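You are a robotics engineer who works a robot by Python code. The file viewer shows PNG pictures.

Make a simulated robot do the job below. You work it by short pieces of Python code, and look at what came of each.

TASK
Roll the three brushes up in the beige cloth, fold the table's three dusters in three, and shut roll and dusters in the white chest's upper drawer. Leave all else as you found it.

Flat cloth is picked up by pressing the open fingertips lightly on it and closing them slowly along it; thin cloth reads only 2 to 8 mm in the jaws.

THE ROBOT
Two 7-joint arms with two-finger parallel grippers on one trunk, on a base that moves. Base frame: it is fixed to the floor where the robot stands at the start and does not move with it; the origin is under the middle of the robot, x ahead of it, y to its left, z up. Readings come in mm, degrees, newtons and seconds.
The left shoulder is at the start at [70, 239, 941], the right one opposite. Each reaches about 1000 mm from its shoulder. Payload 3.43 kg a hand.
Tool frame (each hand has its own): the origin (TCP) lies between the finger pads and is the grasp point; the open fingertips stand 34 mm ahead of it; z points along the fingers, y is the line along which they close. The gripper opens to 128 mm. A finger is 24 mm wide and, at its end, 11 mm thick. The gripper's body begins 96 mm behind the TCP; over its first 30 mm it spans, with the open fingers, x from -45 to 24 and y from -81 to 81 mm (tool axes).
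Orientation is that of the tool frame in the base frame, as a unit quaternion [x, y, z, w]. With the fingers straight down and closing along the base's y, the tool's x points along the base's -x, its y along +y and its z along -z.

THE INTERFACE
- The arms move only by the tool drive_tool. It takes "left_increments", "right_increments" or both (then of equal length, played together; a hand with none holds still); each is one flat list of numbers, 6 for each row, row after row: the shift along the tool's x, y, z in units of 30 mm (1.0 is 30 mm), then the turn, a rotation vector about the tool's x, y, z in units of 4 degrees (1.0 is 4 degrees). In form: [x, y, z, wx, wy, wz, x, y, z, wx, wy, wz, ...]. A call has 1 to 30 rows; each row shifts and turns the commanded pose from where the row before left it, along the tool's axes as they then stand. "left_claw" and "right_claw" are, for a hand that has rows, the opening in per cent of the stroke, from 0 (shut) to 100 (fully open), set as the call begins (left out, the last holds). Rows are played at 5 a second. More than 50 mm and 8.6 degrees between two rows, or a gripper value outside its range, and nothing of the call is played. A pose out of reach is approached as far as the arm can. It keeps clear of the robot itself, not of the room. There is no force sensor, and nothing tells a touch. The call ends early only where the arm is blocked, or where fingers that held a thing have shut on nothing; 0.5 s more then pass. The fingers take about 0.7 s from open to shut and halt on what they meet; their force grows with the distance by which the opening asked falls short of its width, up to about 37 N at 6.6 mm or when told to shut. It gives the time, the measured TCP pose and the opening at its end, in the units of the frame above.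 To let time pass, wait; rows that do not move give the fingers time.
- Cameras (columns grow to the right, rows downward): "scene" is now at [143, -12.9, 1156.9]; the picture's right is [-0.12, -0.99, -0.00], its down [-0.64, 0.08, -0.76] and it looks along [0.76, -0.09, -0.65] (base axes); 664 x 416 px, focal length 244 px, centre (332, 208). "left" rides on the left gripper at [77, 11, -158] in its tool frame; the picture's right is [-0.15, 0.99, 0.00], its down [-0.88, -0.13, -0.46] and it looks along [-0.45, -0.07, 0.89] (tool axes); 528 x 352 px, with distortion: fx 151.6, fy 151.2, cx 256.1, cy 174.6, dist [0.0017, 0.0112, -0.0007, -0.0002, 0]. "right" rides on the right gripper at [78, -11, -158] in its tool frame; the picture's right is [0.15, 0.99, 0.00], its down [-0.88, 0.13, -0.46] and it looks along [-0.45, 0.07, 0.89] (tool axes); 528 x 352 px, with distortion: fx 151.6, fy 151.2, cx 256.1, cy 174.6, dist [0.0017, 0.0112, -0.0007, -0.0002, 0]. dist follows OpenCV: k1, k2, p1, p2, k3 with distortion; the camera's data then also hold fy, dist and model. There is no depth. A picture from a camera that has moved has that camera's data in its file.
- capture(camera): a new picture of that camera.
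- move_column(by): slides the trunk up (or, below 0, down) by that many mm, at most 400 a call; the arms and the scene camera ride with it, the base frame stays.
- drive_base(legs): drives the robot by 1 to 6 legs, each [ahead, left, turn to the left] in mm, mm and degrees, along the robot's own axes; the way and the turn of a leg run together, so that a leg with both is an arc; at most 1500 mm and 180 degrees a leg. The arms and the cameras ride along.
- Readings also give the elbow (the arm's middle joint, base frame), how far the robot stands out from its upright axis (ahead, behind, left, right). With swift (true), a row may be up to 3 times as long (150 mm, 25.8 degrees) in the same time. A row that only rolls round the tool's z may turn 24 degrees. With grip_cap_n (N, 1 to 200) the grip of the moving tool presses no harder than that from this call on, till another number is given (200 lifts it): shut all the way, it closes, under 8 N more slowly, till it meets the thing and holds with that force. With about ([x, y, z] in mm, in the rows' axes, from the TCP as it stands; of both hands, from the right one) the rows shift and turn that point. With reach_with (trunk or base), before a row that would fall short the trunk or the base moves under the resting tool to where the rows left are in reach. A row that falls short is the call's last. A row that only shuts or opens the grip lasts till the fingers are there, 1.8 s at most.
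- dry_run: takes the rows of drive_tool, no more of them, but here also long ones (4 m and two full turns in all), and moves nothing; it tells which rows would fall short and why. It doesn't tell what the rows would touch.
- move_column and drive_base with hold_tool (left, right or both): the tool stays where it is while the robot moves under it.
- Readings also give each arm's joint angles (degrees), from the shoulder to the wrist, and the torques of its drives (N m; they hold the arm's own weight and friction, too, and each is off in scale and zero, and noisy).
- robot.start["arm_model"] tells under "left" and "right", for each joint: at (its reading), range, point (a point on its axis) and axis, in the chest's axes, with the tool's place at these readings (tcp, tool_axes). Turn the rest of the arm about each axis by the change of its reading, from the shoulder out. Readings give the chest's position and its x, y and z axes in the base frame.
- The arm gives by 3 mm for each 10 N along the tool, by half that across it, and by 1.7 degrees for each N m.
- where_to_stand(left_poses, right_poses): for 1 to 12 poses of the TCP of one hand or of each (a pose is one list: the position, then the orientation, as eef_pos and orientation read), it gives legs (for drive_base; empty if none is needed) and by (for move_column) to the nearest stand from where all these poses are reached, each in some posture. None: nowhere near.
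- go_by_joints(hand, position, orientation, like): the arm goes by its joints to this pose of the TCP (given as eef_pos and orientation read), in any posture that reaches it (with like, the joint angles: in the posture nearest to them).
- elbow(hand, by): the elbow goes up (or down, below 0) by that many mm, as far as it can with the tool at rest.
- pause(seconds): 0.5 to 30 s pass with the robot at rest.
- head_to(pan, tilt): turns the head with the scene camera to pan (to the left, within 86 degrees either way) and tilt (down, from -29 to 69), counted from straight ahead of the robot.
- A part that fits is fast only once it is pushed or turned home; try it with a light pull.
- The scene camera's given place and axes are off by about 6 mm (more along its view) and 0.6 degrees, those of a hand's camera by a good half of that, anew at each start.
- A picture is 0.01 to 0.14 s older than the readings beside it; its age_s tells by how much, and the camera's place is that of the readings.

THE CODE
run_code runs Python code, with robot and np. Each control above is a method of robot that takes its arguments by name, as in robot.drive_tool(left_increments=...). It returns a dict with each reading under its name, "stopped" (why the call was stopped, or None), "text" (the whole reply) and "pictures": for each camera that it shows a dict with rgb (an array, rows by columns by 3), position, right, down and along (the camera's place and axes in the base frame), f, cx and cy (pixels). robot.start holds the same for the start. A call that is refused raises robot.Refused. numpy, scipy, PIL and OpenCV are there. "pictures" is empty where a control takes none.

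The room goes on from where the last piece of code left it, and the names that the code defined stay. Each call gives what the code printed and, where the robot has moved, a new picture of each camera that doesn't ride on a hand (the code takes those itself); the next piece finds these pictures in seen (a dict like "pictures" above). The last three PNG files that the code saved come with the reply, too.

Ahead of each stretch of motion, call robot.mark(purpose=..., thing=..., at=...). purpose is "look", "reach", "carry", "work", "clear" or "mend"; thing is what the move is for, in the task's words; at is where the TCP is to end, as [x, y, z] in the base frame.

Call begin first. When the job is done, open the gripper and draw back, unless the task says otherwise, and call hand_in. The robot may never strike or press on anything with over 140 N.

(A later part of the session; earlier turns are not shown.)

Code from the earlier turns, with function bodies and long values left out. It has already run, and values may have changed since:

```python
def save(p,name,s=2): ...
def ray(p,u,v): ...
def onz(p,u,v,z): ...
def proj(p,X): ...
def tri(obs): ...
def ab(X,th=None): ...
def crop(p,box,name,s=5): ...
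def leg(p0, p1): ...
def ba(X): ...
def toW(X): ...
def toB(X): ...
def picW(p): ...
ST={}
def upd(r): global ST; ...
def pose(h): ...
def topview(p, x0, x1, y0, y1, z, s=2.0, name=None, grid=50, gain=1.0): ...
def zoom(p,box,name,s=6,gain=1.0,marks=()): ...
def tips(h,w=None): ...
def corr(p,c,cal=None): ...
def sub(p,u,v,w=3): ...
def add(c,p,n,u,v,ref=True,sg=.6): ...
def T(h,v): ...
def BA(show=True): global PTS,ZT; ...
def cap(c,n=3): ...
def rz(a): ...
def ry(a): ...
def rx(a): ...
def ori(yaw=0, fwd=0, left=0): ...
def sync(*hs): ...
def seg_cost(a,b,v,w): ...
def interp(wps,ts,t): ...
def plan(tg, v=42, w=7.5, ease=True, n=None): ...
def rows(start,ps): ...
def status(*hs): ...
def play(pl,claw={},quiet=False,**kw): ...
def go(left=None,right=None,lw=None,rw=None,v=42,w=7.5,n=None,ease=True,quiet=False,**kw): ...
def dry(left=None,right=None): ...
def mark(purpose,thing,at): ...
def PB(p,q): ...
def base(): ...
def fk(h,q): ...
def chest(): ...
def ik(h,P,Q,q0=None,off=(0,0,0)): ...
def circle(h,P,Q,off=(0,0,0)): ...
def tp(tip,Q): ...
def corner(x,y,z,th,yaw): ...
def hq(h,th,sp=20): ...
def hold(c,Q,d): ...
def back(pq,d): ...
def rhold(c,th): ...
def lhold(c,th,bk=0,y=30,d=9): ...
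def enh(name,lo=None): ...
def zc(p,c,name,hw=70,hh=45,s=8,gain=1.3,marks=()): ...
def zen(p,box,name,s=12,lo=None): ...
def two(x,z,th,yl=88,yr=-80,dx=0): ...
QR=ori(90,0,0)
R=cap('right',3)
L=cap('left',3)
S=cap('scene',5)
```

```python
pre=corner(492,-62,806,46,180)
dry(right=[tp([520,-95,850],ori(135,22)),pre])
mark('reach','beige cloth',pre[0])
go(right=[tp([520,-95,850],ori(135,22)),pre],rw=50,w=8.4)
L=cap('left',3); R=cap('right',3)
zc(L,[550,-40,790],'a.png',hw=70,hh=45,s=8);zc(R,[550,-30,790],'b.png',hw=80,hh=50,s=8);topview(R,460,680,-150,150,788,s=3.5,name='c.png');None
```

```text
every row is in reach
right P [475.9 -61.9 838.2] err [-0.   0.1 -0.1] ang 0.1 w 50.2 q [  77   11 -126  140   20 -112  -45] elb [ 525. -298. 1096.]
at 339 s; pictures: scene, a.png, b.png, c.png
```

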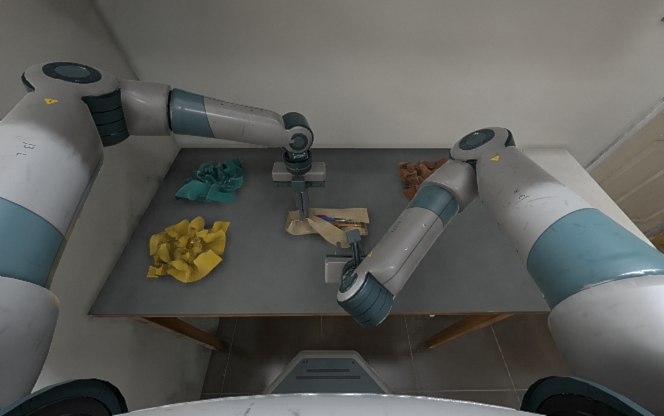

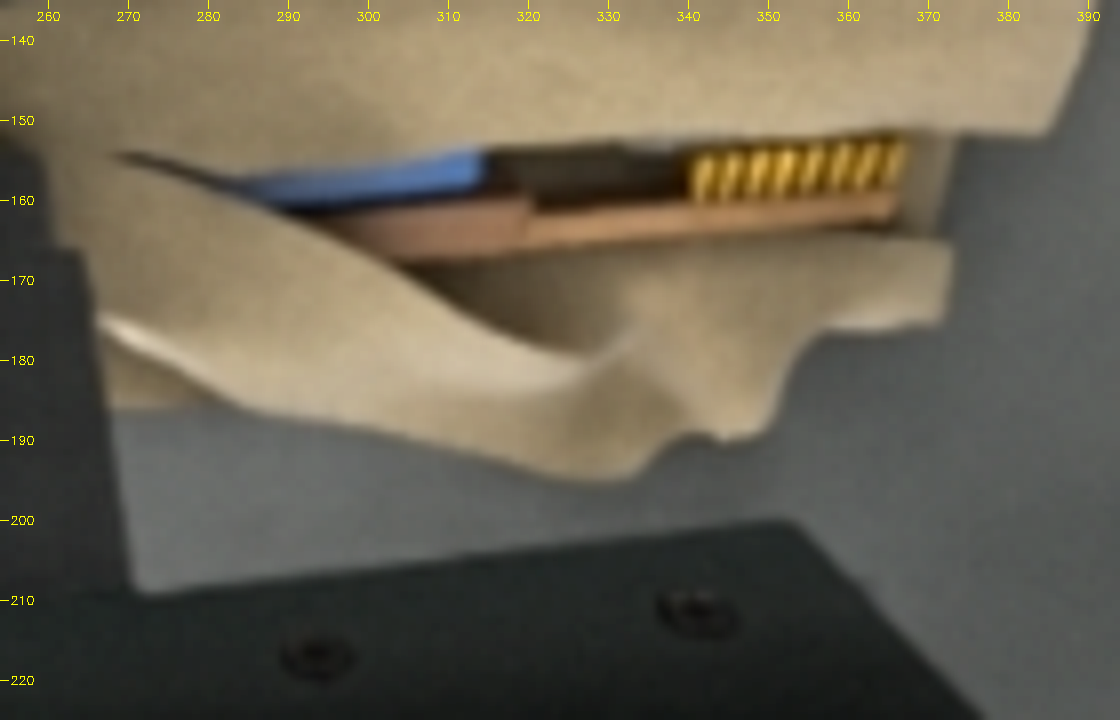

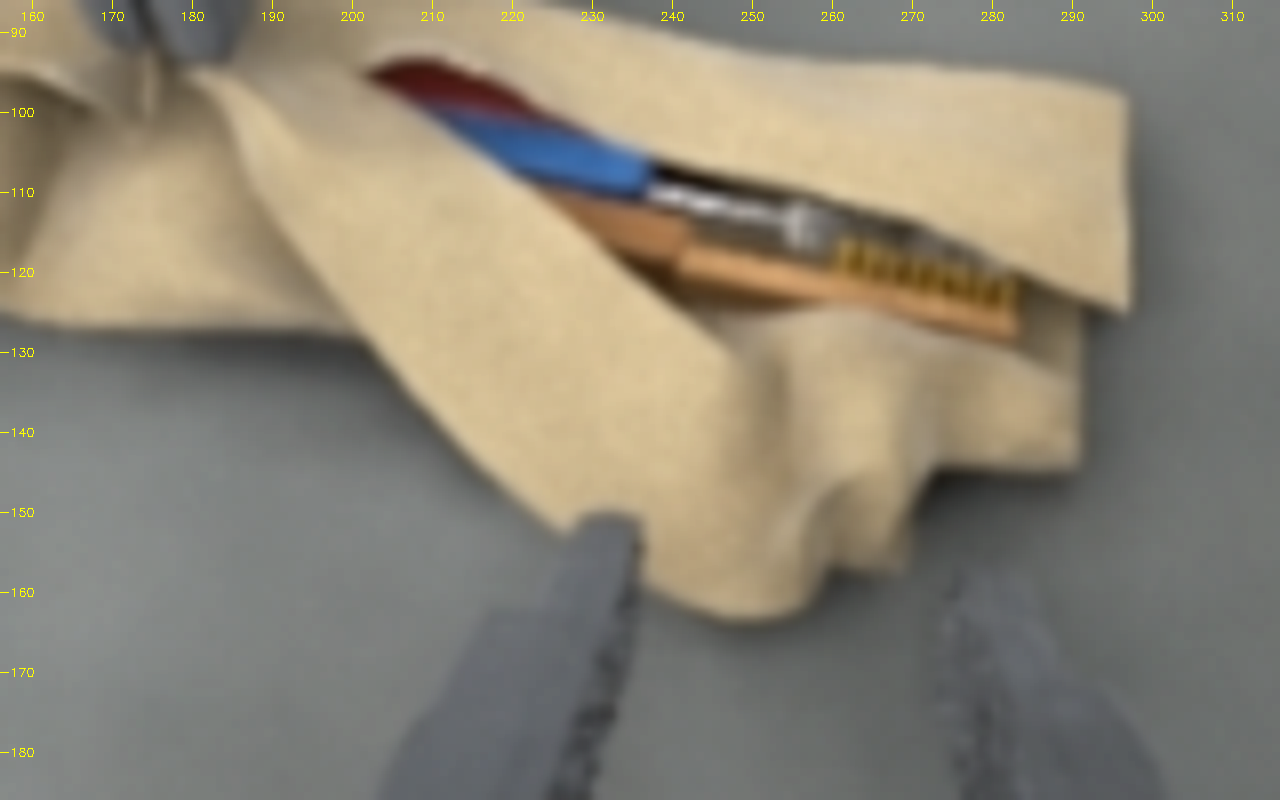

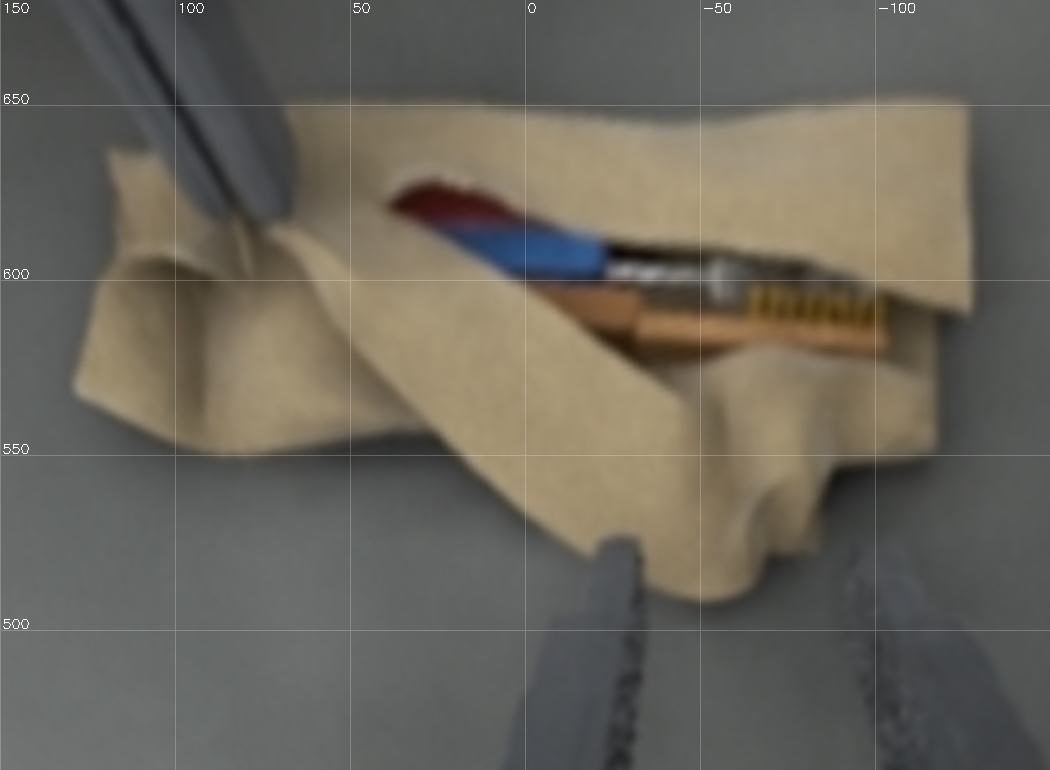

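```python
go(right=[corner(508,-63,792,46,180),corner(521,-63,781,46,180)],v=22)
mark('work','beige cloth',tp([540,-68,850],ori(180,40,6))[0])
go(left=[tp([606,70,814],ori(-180,-3))],rw=24,n=2,grip_cap_n=15,quiet=True);go(rw=0,n=3,grip_cap_n=25)
if ST['right_grip_width']>1:
    go(left=[tp([596,76,836],ori(-180,6,-4)),tp([570,84,866],ori(-180,20,-8))],right=[tp([522,-64,822],ori(180,44,3)),tp([545,-60,864],ori(180,30,8))],v=22)
L=cap('left',3); R=cap('right',3);S=cap('scene',5)
zc(L,[590,0,810],'a.png',hw=120,hh=65,s=5);zc(R,[590,0,810],'b.png',hw=120,hh=65,s=5);zc(S,[580,0,810],'c.png',hw=60,hh=36,s=10)
```

```text
right P [504.  -62.9 813.1] err [-0.8  0.1 -0.2] ang 0.1 w 50.2 q [  77   13 -128  135   17 -105  -47] elb [ 524. -313. 1098.]
right P [504.6 -62.7 813.1] err [-0.3  0.3 -0.2] ang 0.3 w 2.5 q [  77   13 -128  135   17 -105  -47] elb [ 524. -313. 1098.]
left P [558.7  88.1 897.6] err [ 0.2 -0.6 -0. ] ang 0.1 w 2.7 q [  95   32 -114  131   56  -68  -74] elb [ 497.  439. 1232.]
right P [528.2 -65.  892.9] err [ 0.1 -0.3 -0.3] ang 0.2 w 2.5 q [  92   25 -117  138   40  -79  -59] elb [ 516. -398. 1212.]
at 345 s; pictures: scene, a.png, b.png, c.png
```

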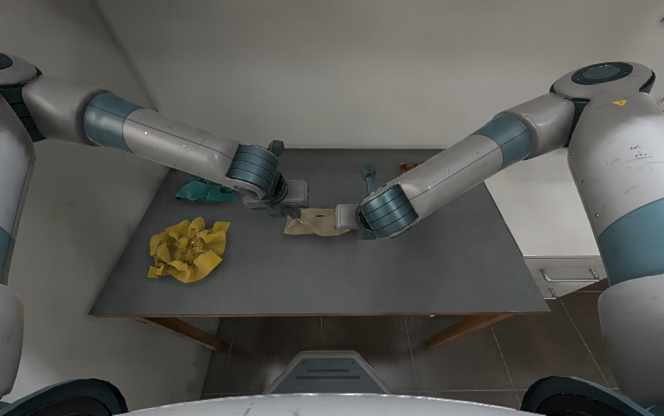

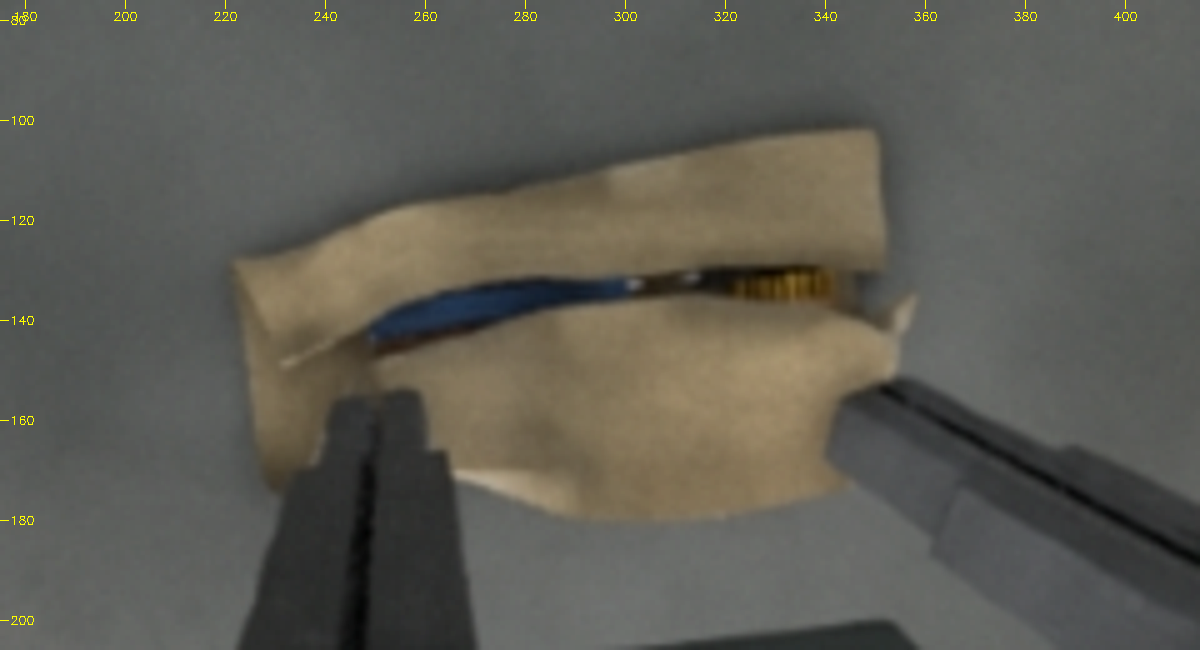

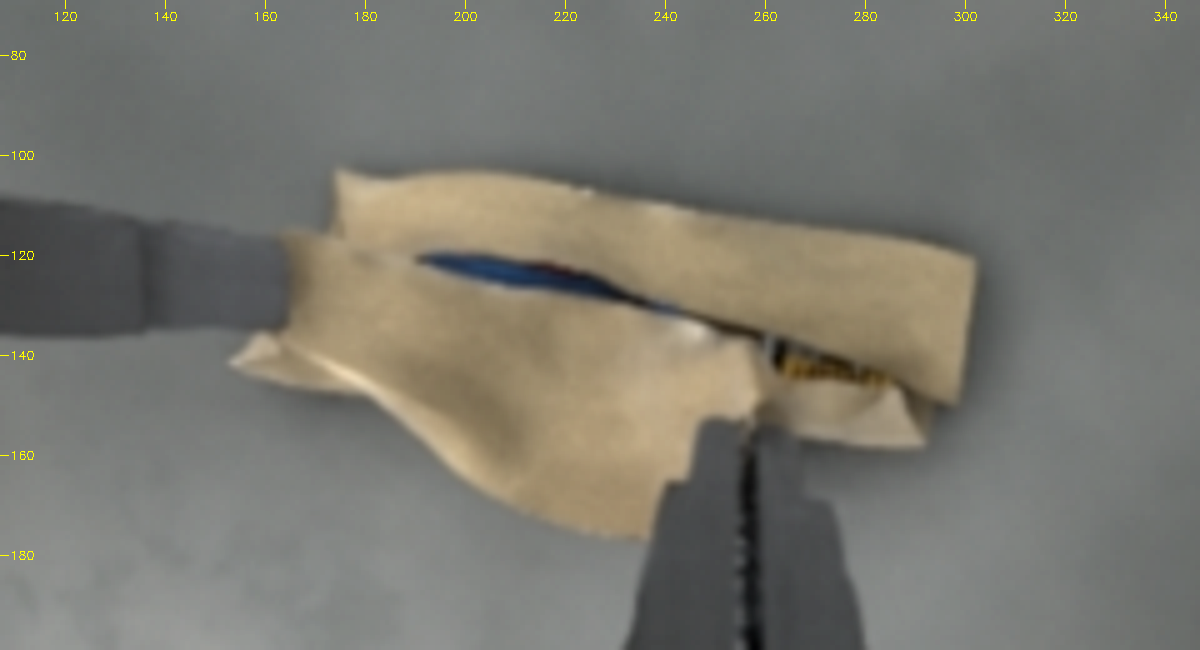

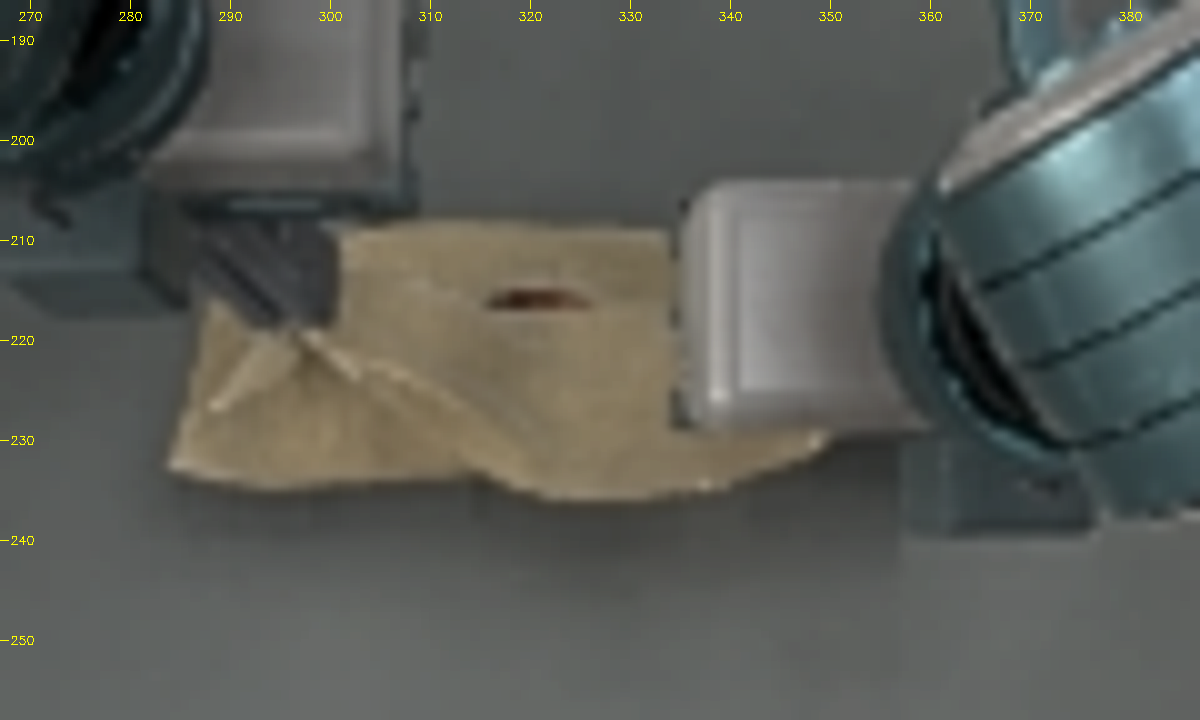

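```python
def two(x,z,th,yl=88,yr=-64,dx=0,sp=5):return tp([x-dx,yl,z],ori(-180,th,-sp)),tp([x+dx,yr,z],ori(180,th,sp))
W_=[two(585,880,8,sp=7),two(630,866,-14),two(668,832,-33)]
mark('work','beige cloth',W_[-1][0][0])
dry(left=[a for a,b in W_],right=[b for a,b in W_])
go(left=[a for a,b in W_],right=[b for a,b in W_],v=30)
L=cap('left',3); R=cap('right',3);S=cap('scene',5)
zc(L,[640,0,810],'a.png',hw=120,hh=65,s=5);zc(R,[640,0,810],'b.png',hw=120,hh=65,s=5);zc(S,[620,0,810],'c.png',hw=60,hh=36,s=10)
```

```text
every row is in reach
left P [686.8  90.3 860.3] err [ 0.3 -0.6 -0.1] ang 0.1 w 2.7 q [  84   11 -108   51  122  -95 -142] elb [ 541.  290. 1162.]
right P [686.7 -66.7 859.9] err [ 0.3  0.2 -0.5] ang 0.2 w 2.5 q [  84    8 -108   48  123  -95 -142] elb [ 540. -270. 1159.]
at 348 s; pictures: scene, a.png, b.png, c.png
```

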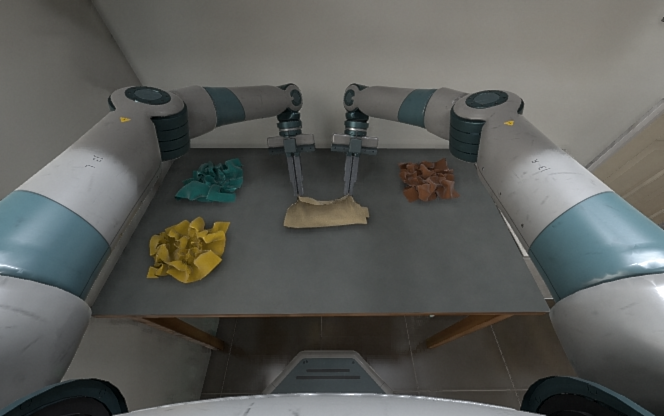

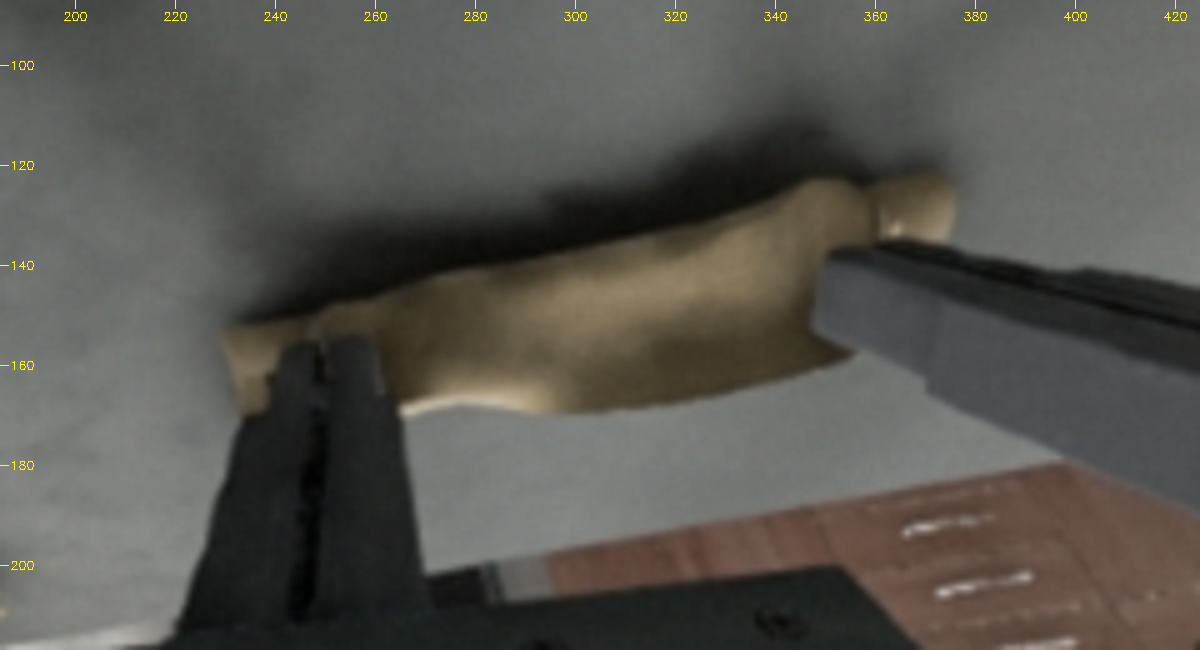

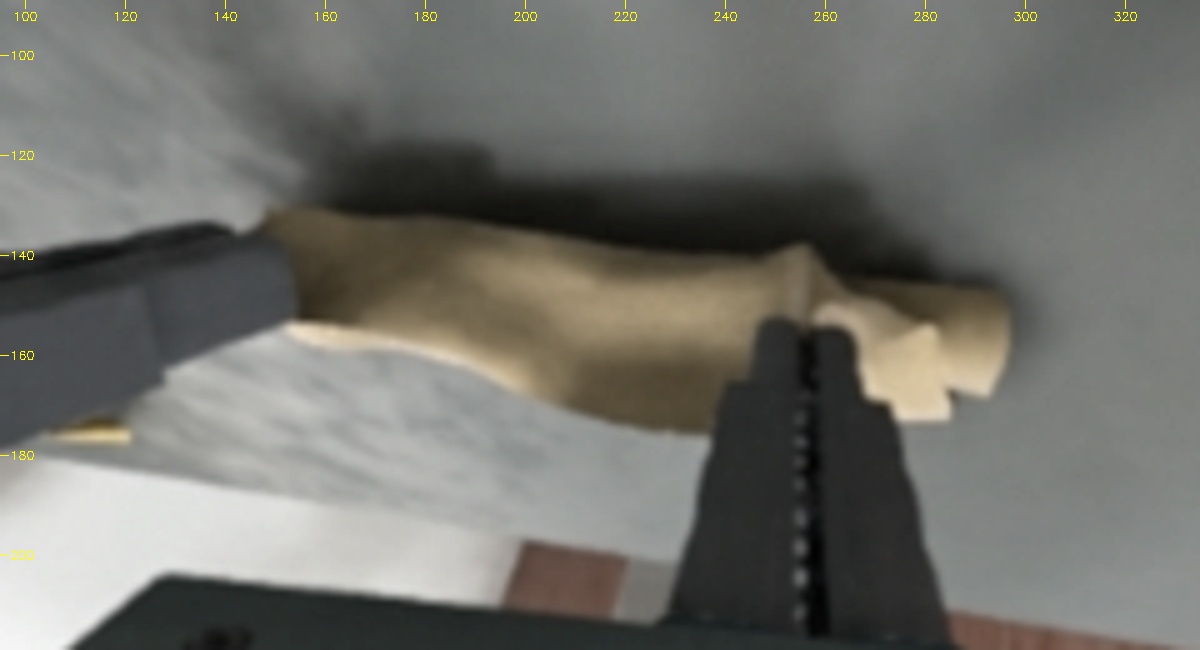

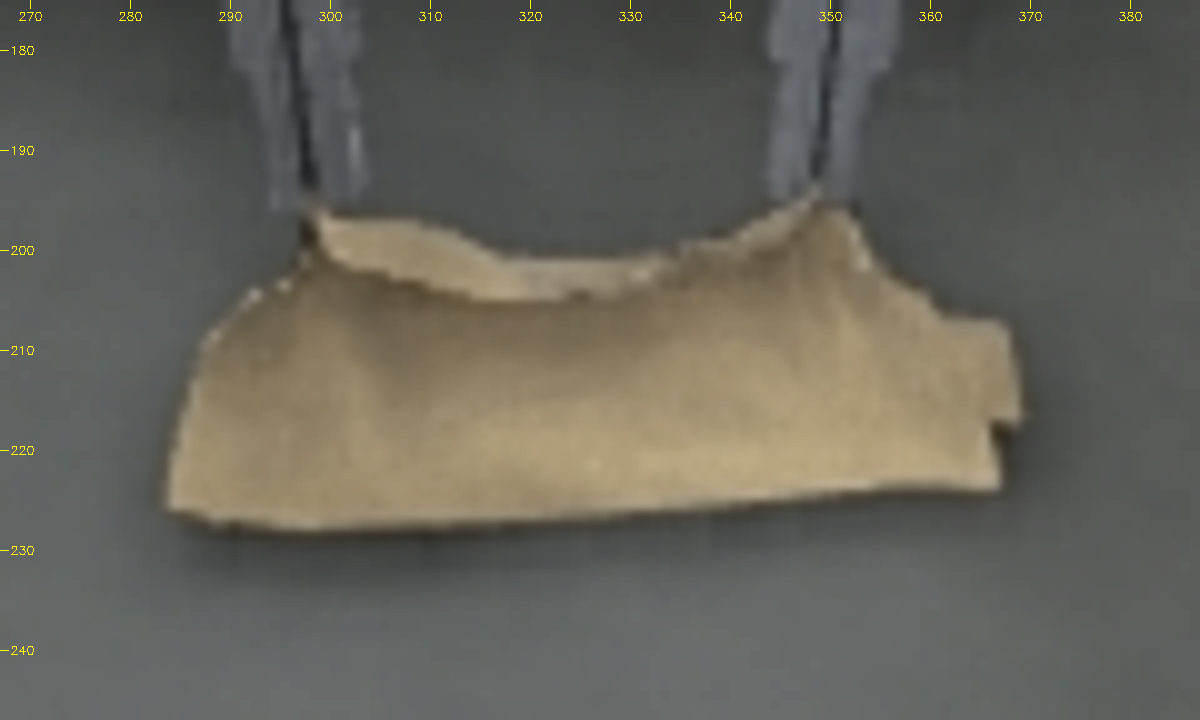

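```python
W_=[two(690,816,-35,yl=94,yr=-70,sp=3)]
dry(left=[a for a,b in W_],right=[b for a,b in W_])
go(left=[a for a,b in W_],right=[b for a,b in W_],v=12)
L=cap('left',3); R=cap('right',3);S=cap('scene',5)
zc(L,[650,0,810],'a.png',hw=120,hh=65,s=5);zc(R,[650,0,810],'b.png',hw=120,hh=65,s=5);zc(S,[630,0,810],'c.png',hw=60,hh=36,s=10)
```

```text
every row is in reach
left P [709.7  95.3 843.7] err [ 0.2 -0.5 -0.1] ang 0.2 w 2.7 q [  81    4 -108   33  120 -102 -151] elb [ 540.  234. 1137.]
right P [712.3 -70.7 842.7] err [ 2.8  1.1 -1.1] ang 0.0 w 2.5 q [  80   -3 -109   23  120 -104 -154] elb [ 533. -192. 1128.]
at 350 s; pictures: scene, a.png, b.png, c.png
```

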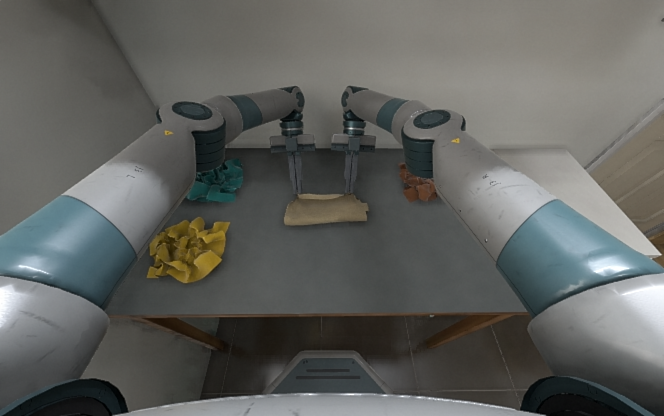

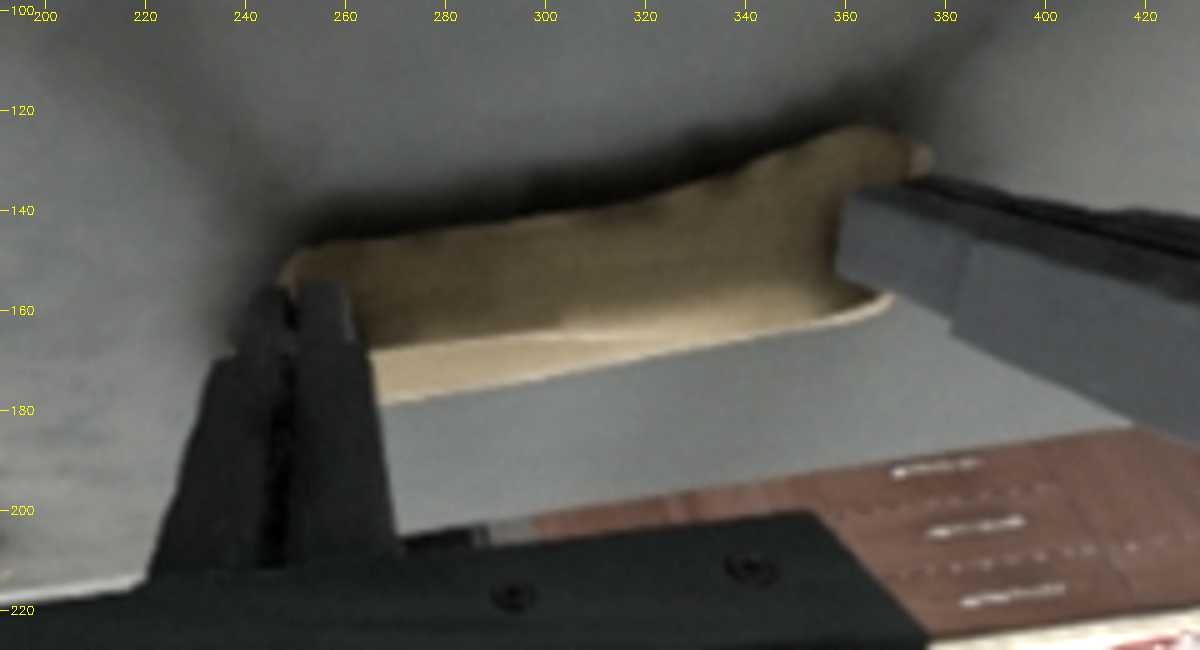

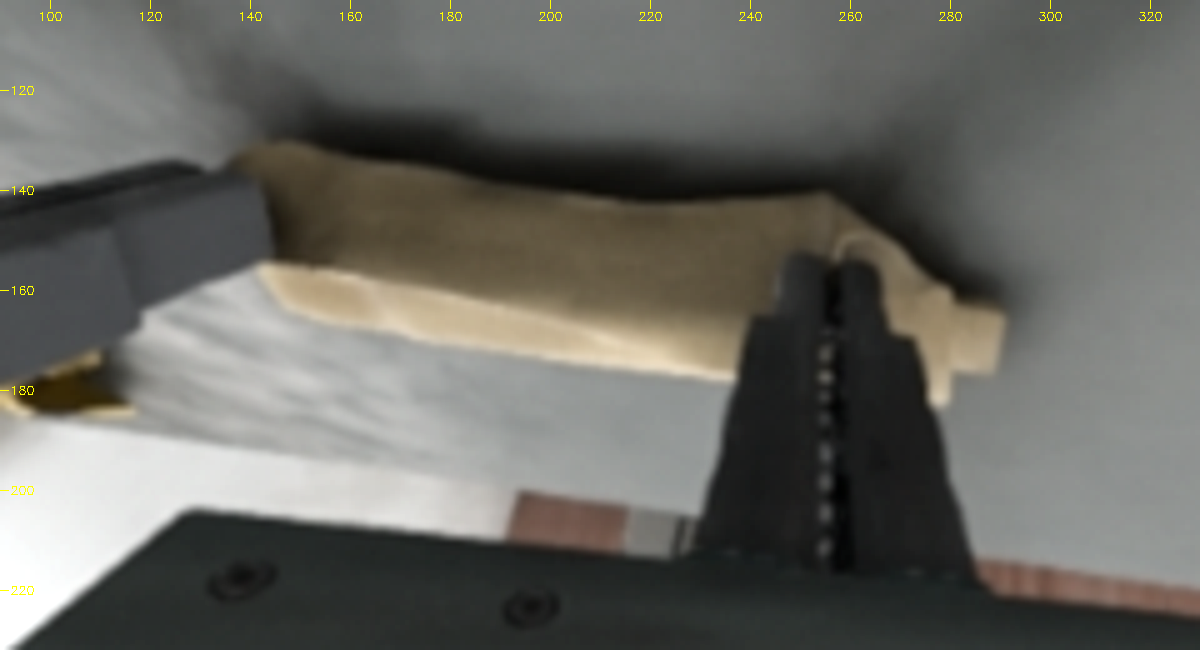

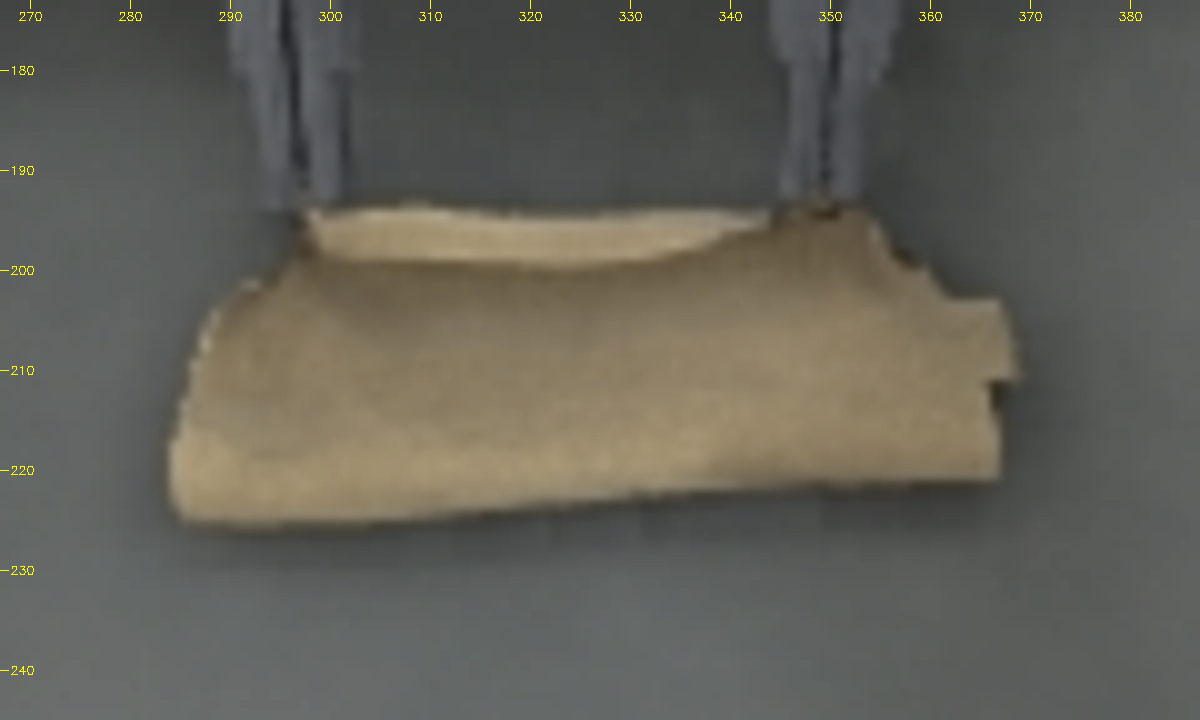

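```python
mark('clear','beige cloth',two(700,860,-15,yl=100,yr=-80)[0][0])
go(lw=44,rw=44,n=2,quiet=True)
a,b=two(700,862,-12,yl=105,yr=-85,sp=0)
go(left=[a],right=[b],v=25)
L=cap('left',3); R=cap('right',3);S=cap('scene',5)
zc(L,[650,0,800],'a.png',hw=110,hh=55,s=6);zc(R,[650,0,800],'b.png',hw=110,hh=55,s=6);zc(S,[640,0,800],'c.png',hw=60,hh=36,s=10)
```

```text
left P [707.  104.7 895.1] err [-0.1 -0.3 -0.2] ang 0.3 w 44.4 q [  94   19 -111   74  109  -79 -129] elb [ 533.  345. 1228.]
right P [707.3 -84.4 894.3] err [ 0.2  0.6 -1. ] ang 0.2 w 44.2 q [  94   15 -111   72  110  -79 -128] elb [ 536. -327. 1227.]
at 353 s; pictures: scene, a.png, b.png, c.png
```

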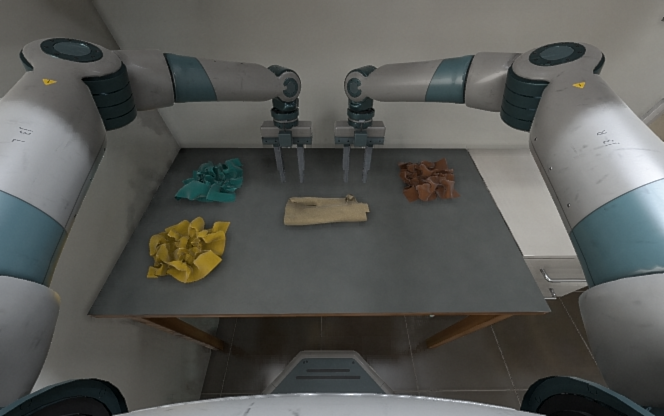

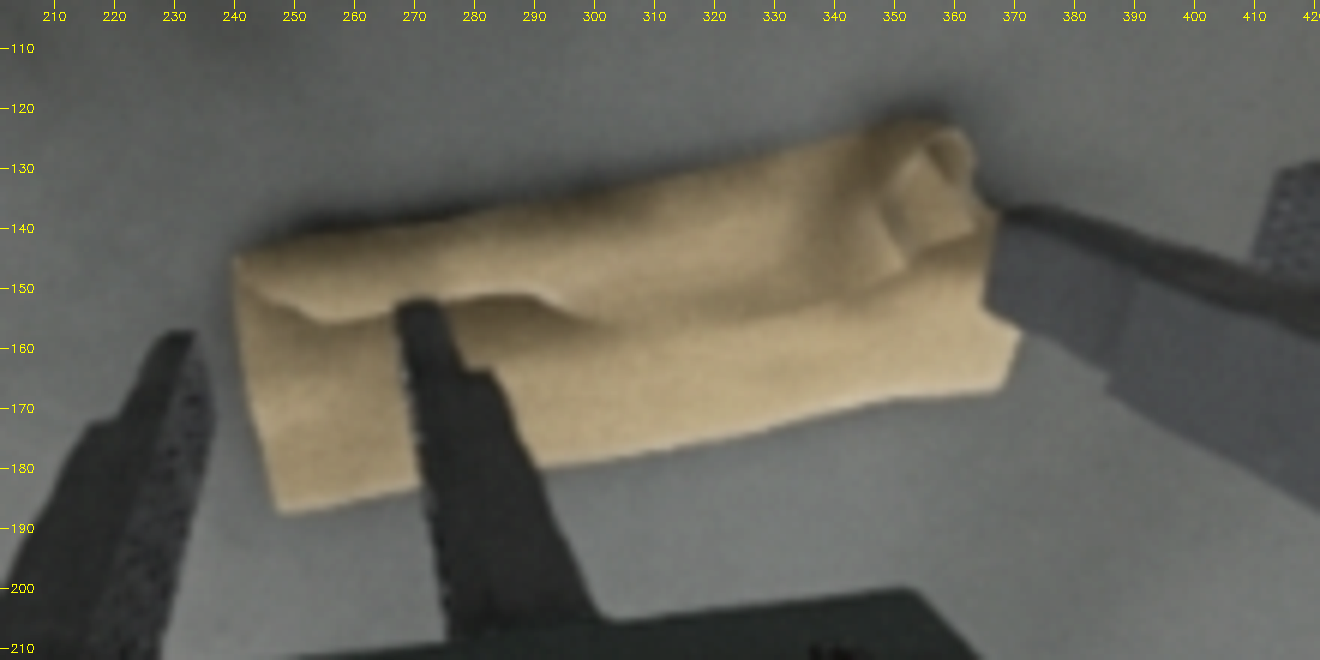

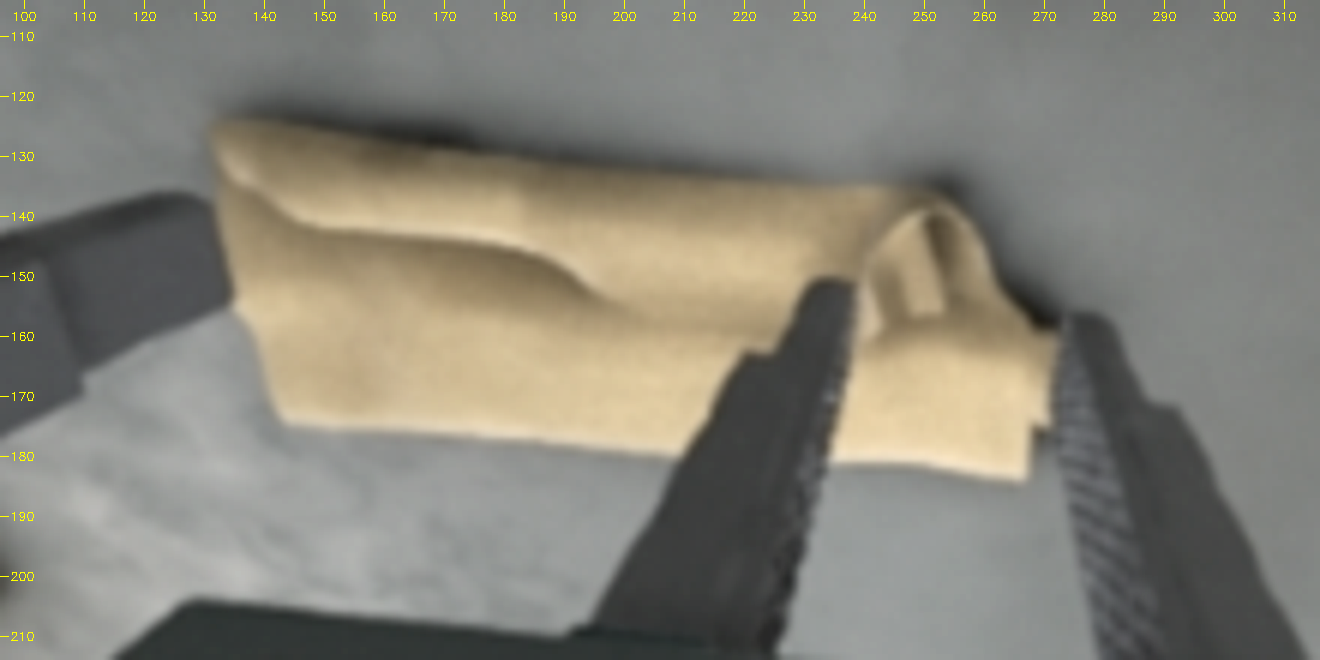

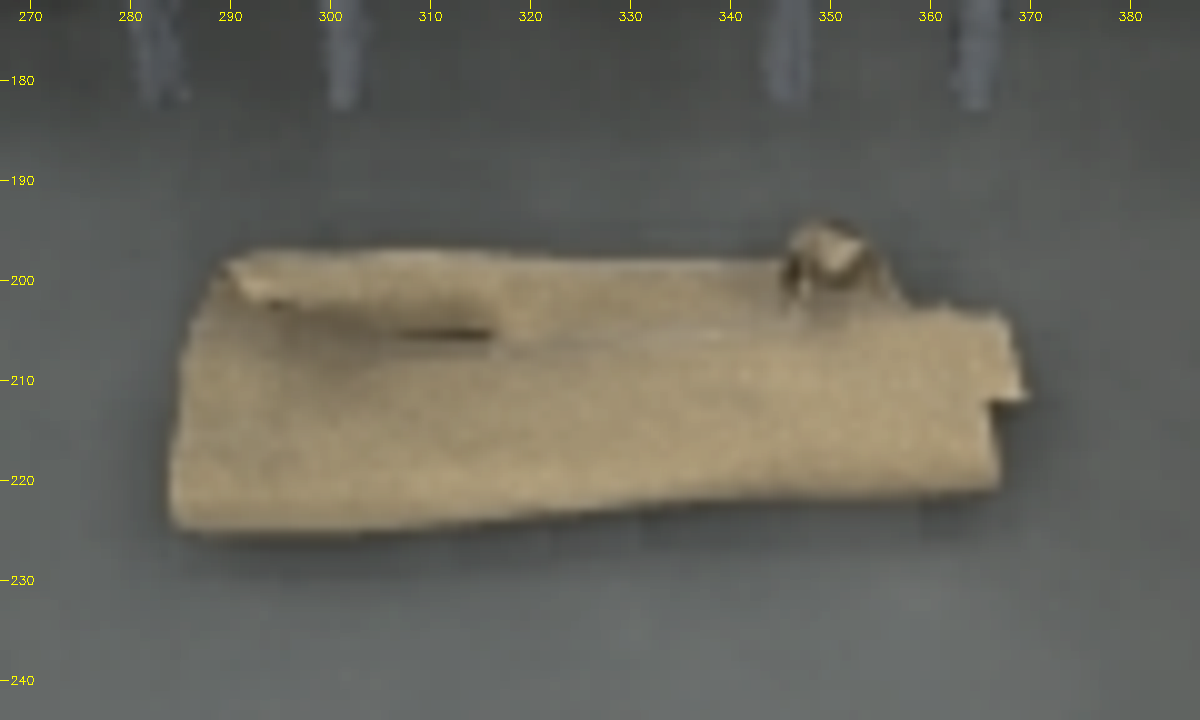

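```python
for nm,l,r in [('left fold end',(240,145),(131,125)),('hem corner',(254,155.5),(146,140.5)),('arch end',(297,155),(198,154)),('near left',(247,187),(143,174.5)),('near right',(367.5,166.5),(267,184)),('cone top',(355,126),(251,139)),('cone low',(352,147),(242,160))]:
    print(nm,tri([(L,*l),(R,*r)]))
topview(L,560,740,-160,160,800,s=3.5,name='a.png',gain=1.3);topview(R,560,740,-160,160,800,s=3.5,name='b.png');topview(S,560,740,-160,160,800,s=3.5,name='c.png',gain=1.2);None
```

```text
left fold end (array([684.7, 130.7, 776.3]), [array([0. , 0.3]), array([-0. , -0.3])])
hem corner (array([664. , 107.2, 786.5]), [array([0. , 0.1]), array([ 0. , -0.1])])
arch end (array([645.3,  22.2, 778. ]), [array([0. , 0.4]), array([ 0. , -0.4])])
near left (array([585.6, 134.8, 790.1]), [array([0.1, 0.5]), array([ 0.1, -0.6])])
near right (array([ 601.2, -120.5,  790.1]), [array([0.1, 0.5]), array([ 0. , -0.5])])
cone top (array([693.5, -75. , 783.2]), [array([-0. , -0.2]), array([-0. ,  0.1])])
cone low (array([666.2, -64.1, 808.6]), [array([0.1, 0.7]), array([ 0.1, -0.7])])
at 353 s; pictures: a.png, b.png, c.png
```

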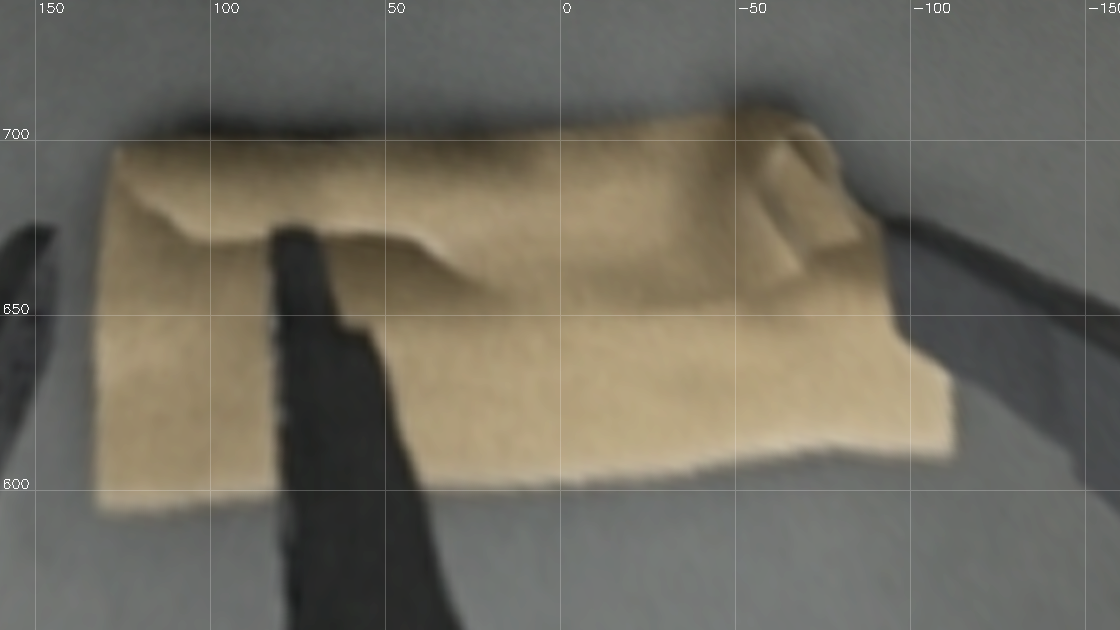

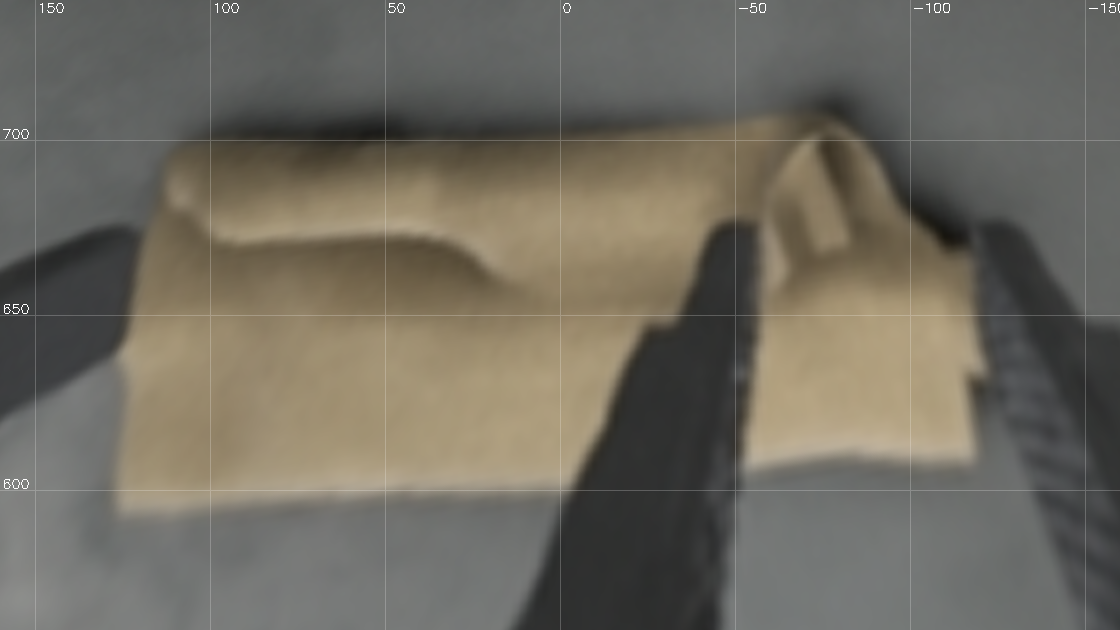

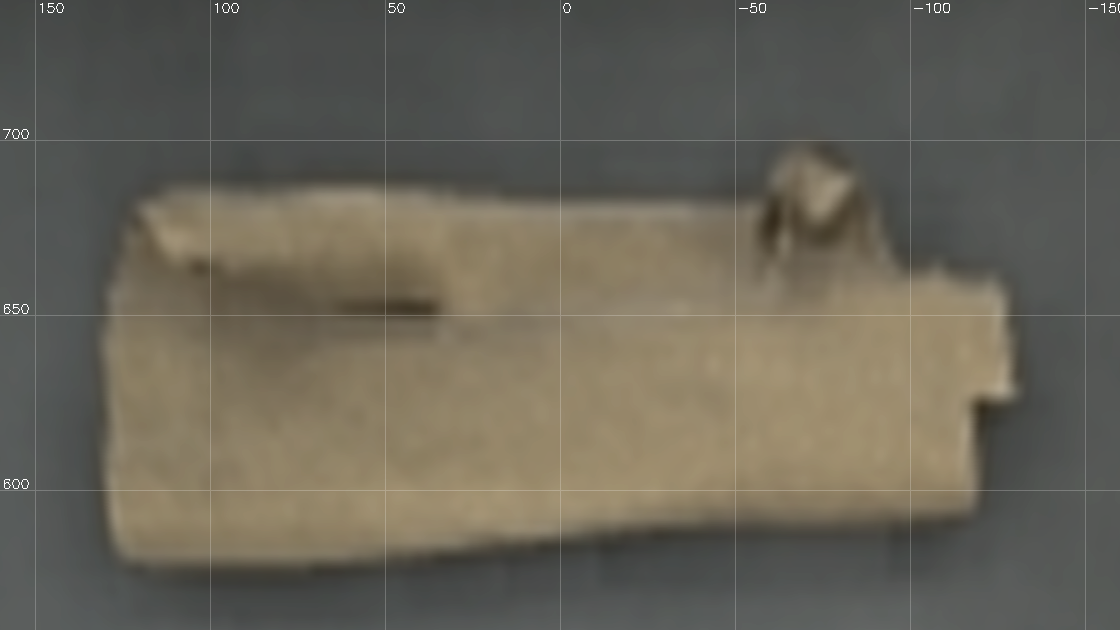

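```python
QL=ori(-90,0,0);QR=ori(90,0,0)
mark('reach','roll',tp([614,55,786],QL)[0])
go(left=[tp([640,70,850],ori(-120,-3)),tp([614,55,816],QL)],right=[tp([655,-98,850],ori(120,-3)),tp([631,-98,816],QR)],lw=78,rw=78,w=8.4)
L=cap('left',3); R=cap('right',3);S=cap('scene',5)
zc(L,[640,70,795],'a.png',hw=75,hh=50,s=8);zc(R,[640,-90,795],'b.png',hw=75,hh=50,s=8);zc(S,[640,0,800],'c.png',hw=60,hh=36,s=10)
```

```text
left P [614.3  54.9 849.9] err [ 0.3 -0.1 -0.1] ang 0.2 w 78.5 q [ 100   16 -125  102   94  -57   -9] elb [ 532.  332. 1269.]
right P [631.2 -97.8 849.3] err [ 0.2  0.2 -0.7] ang 0.4 w 78.1 q [ 100   20 -125  100   95  -58  -15] elb [ 523. -364. 1268.]
at 357 s; pictures: scene, a.png, b.png, c.png
```

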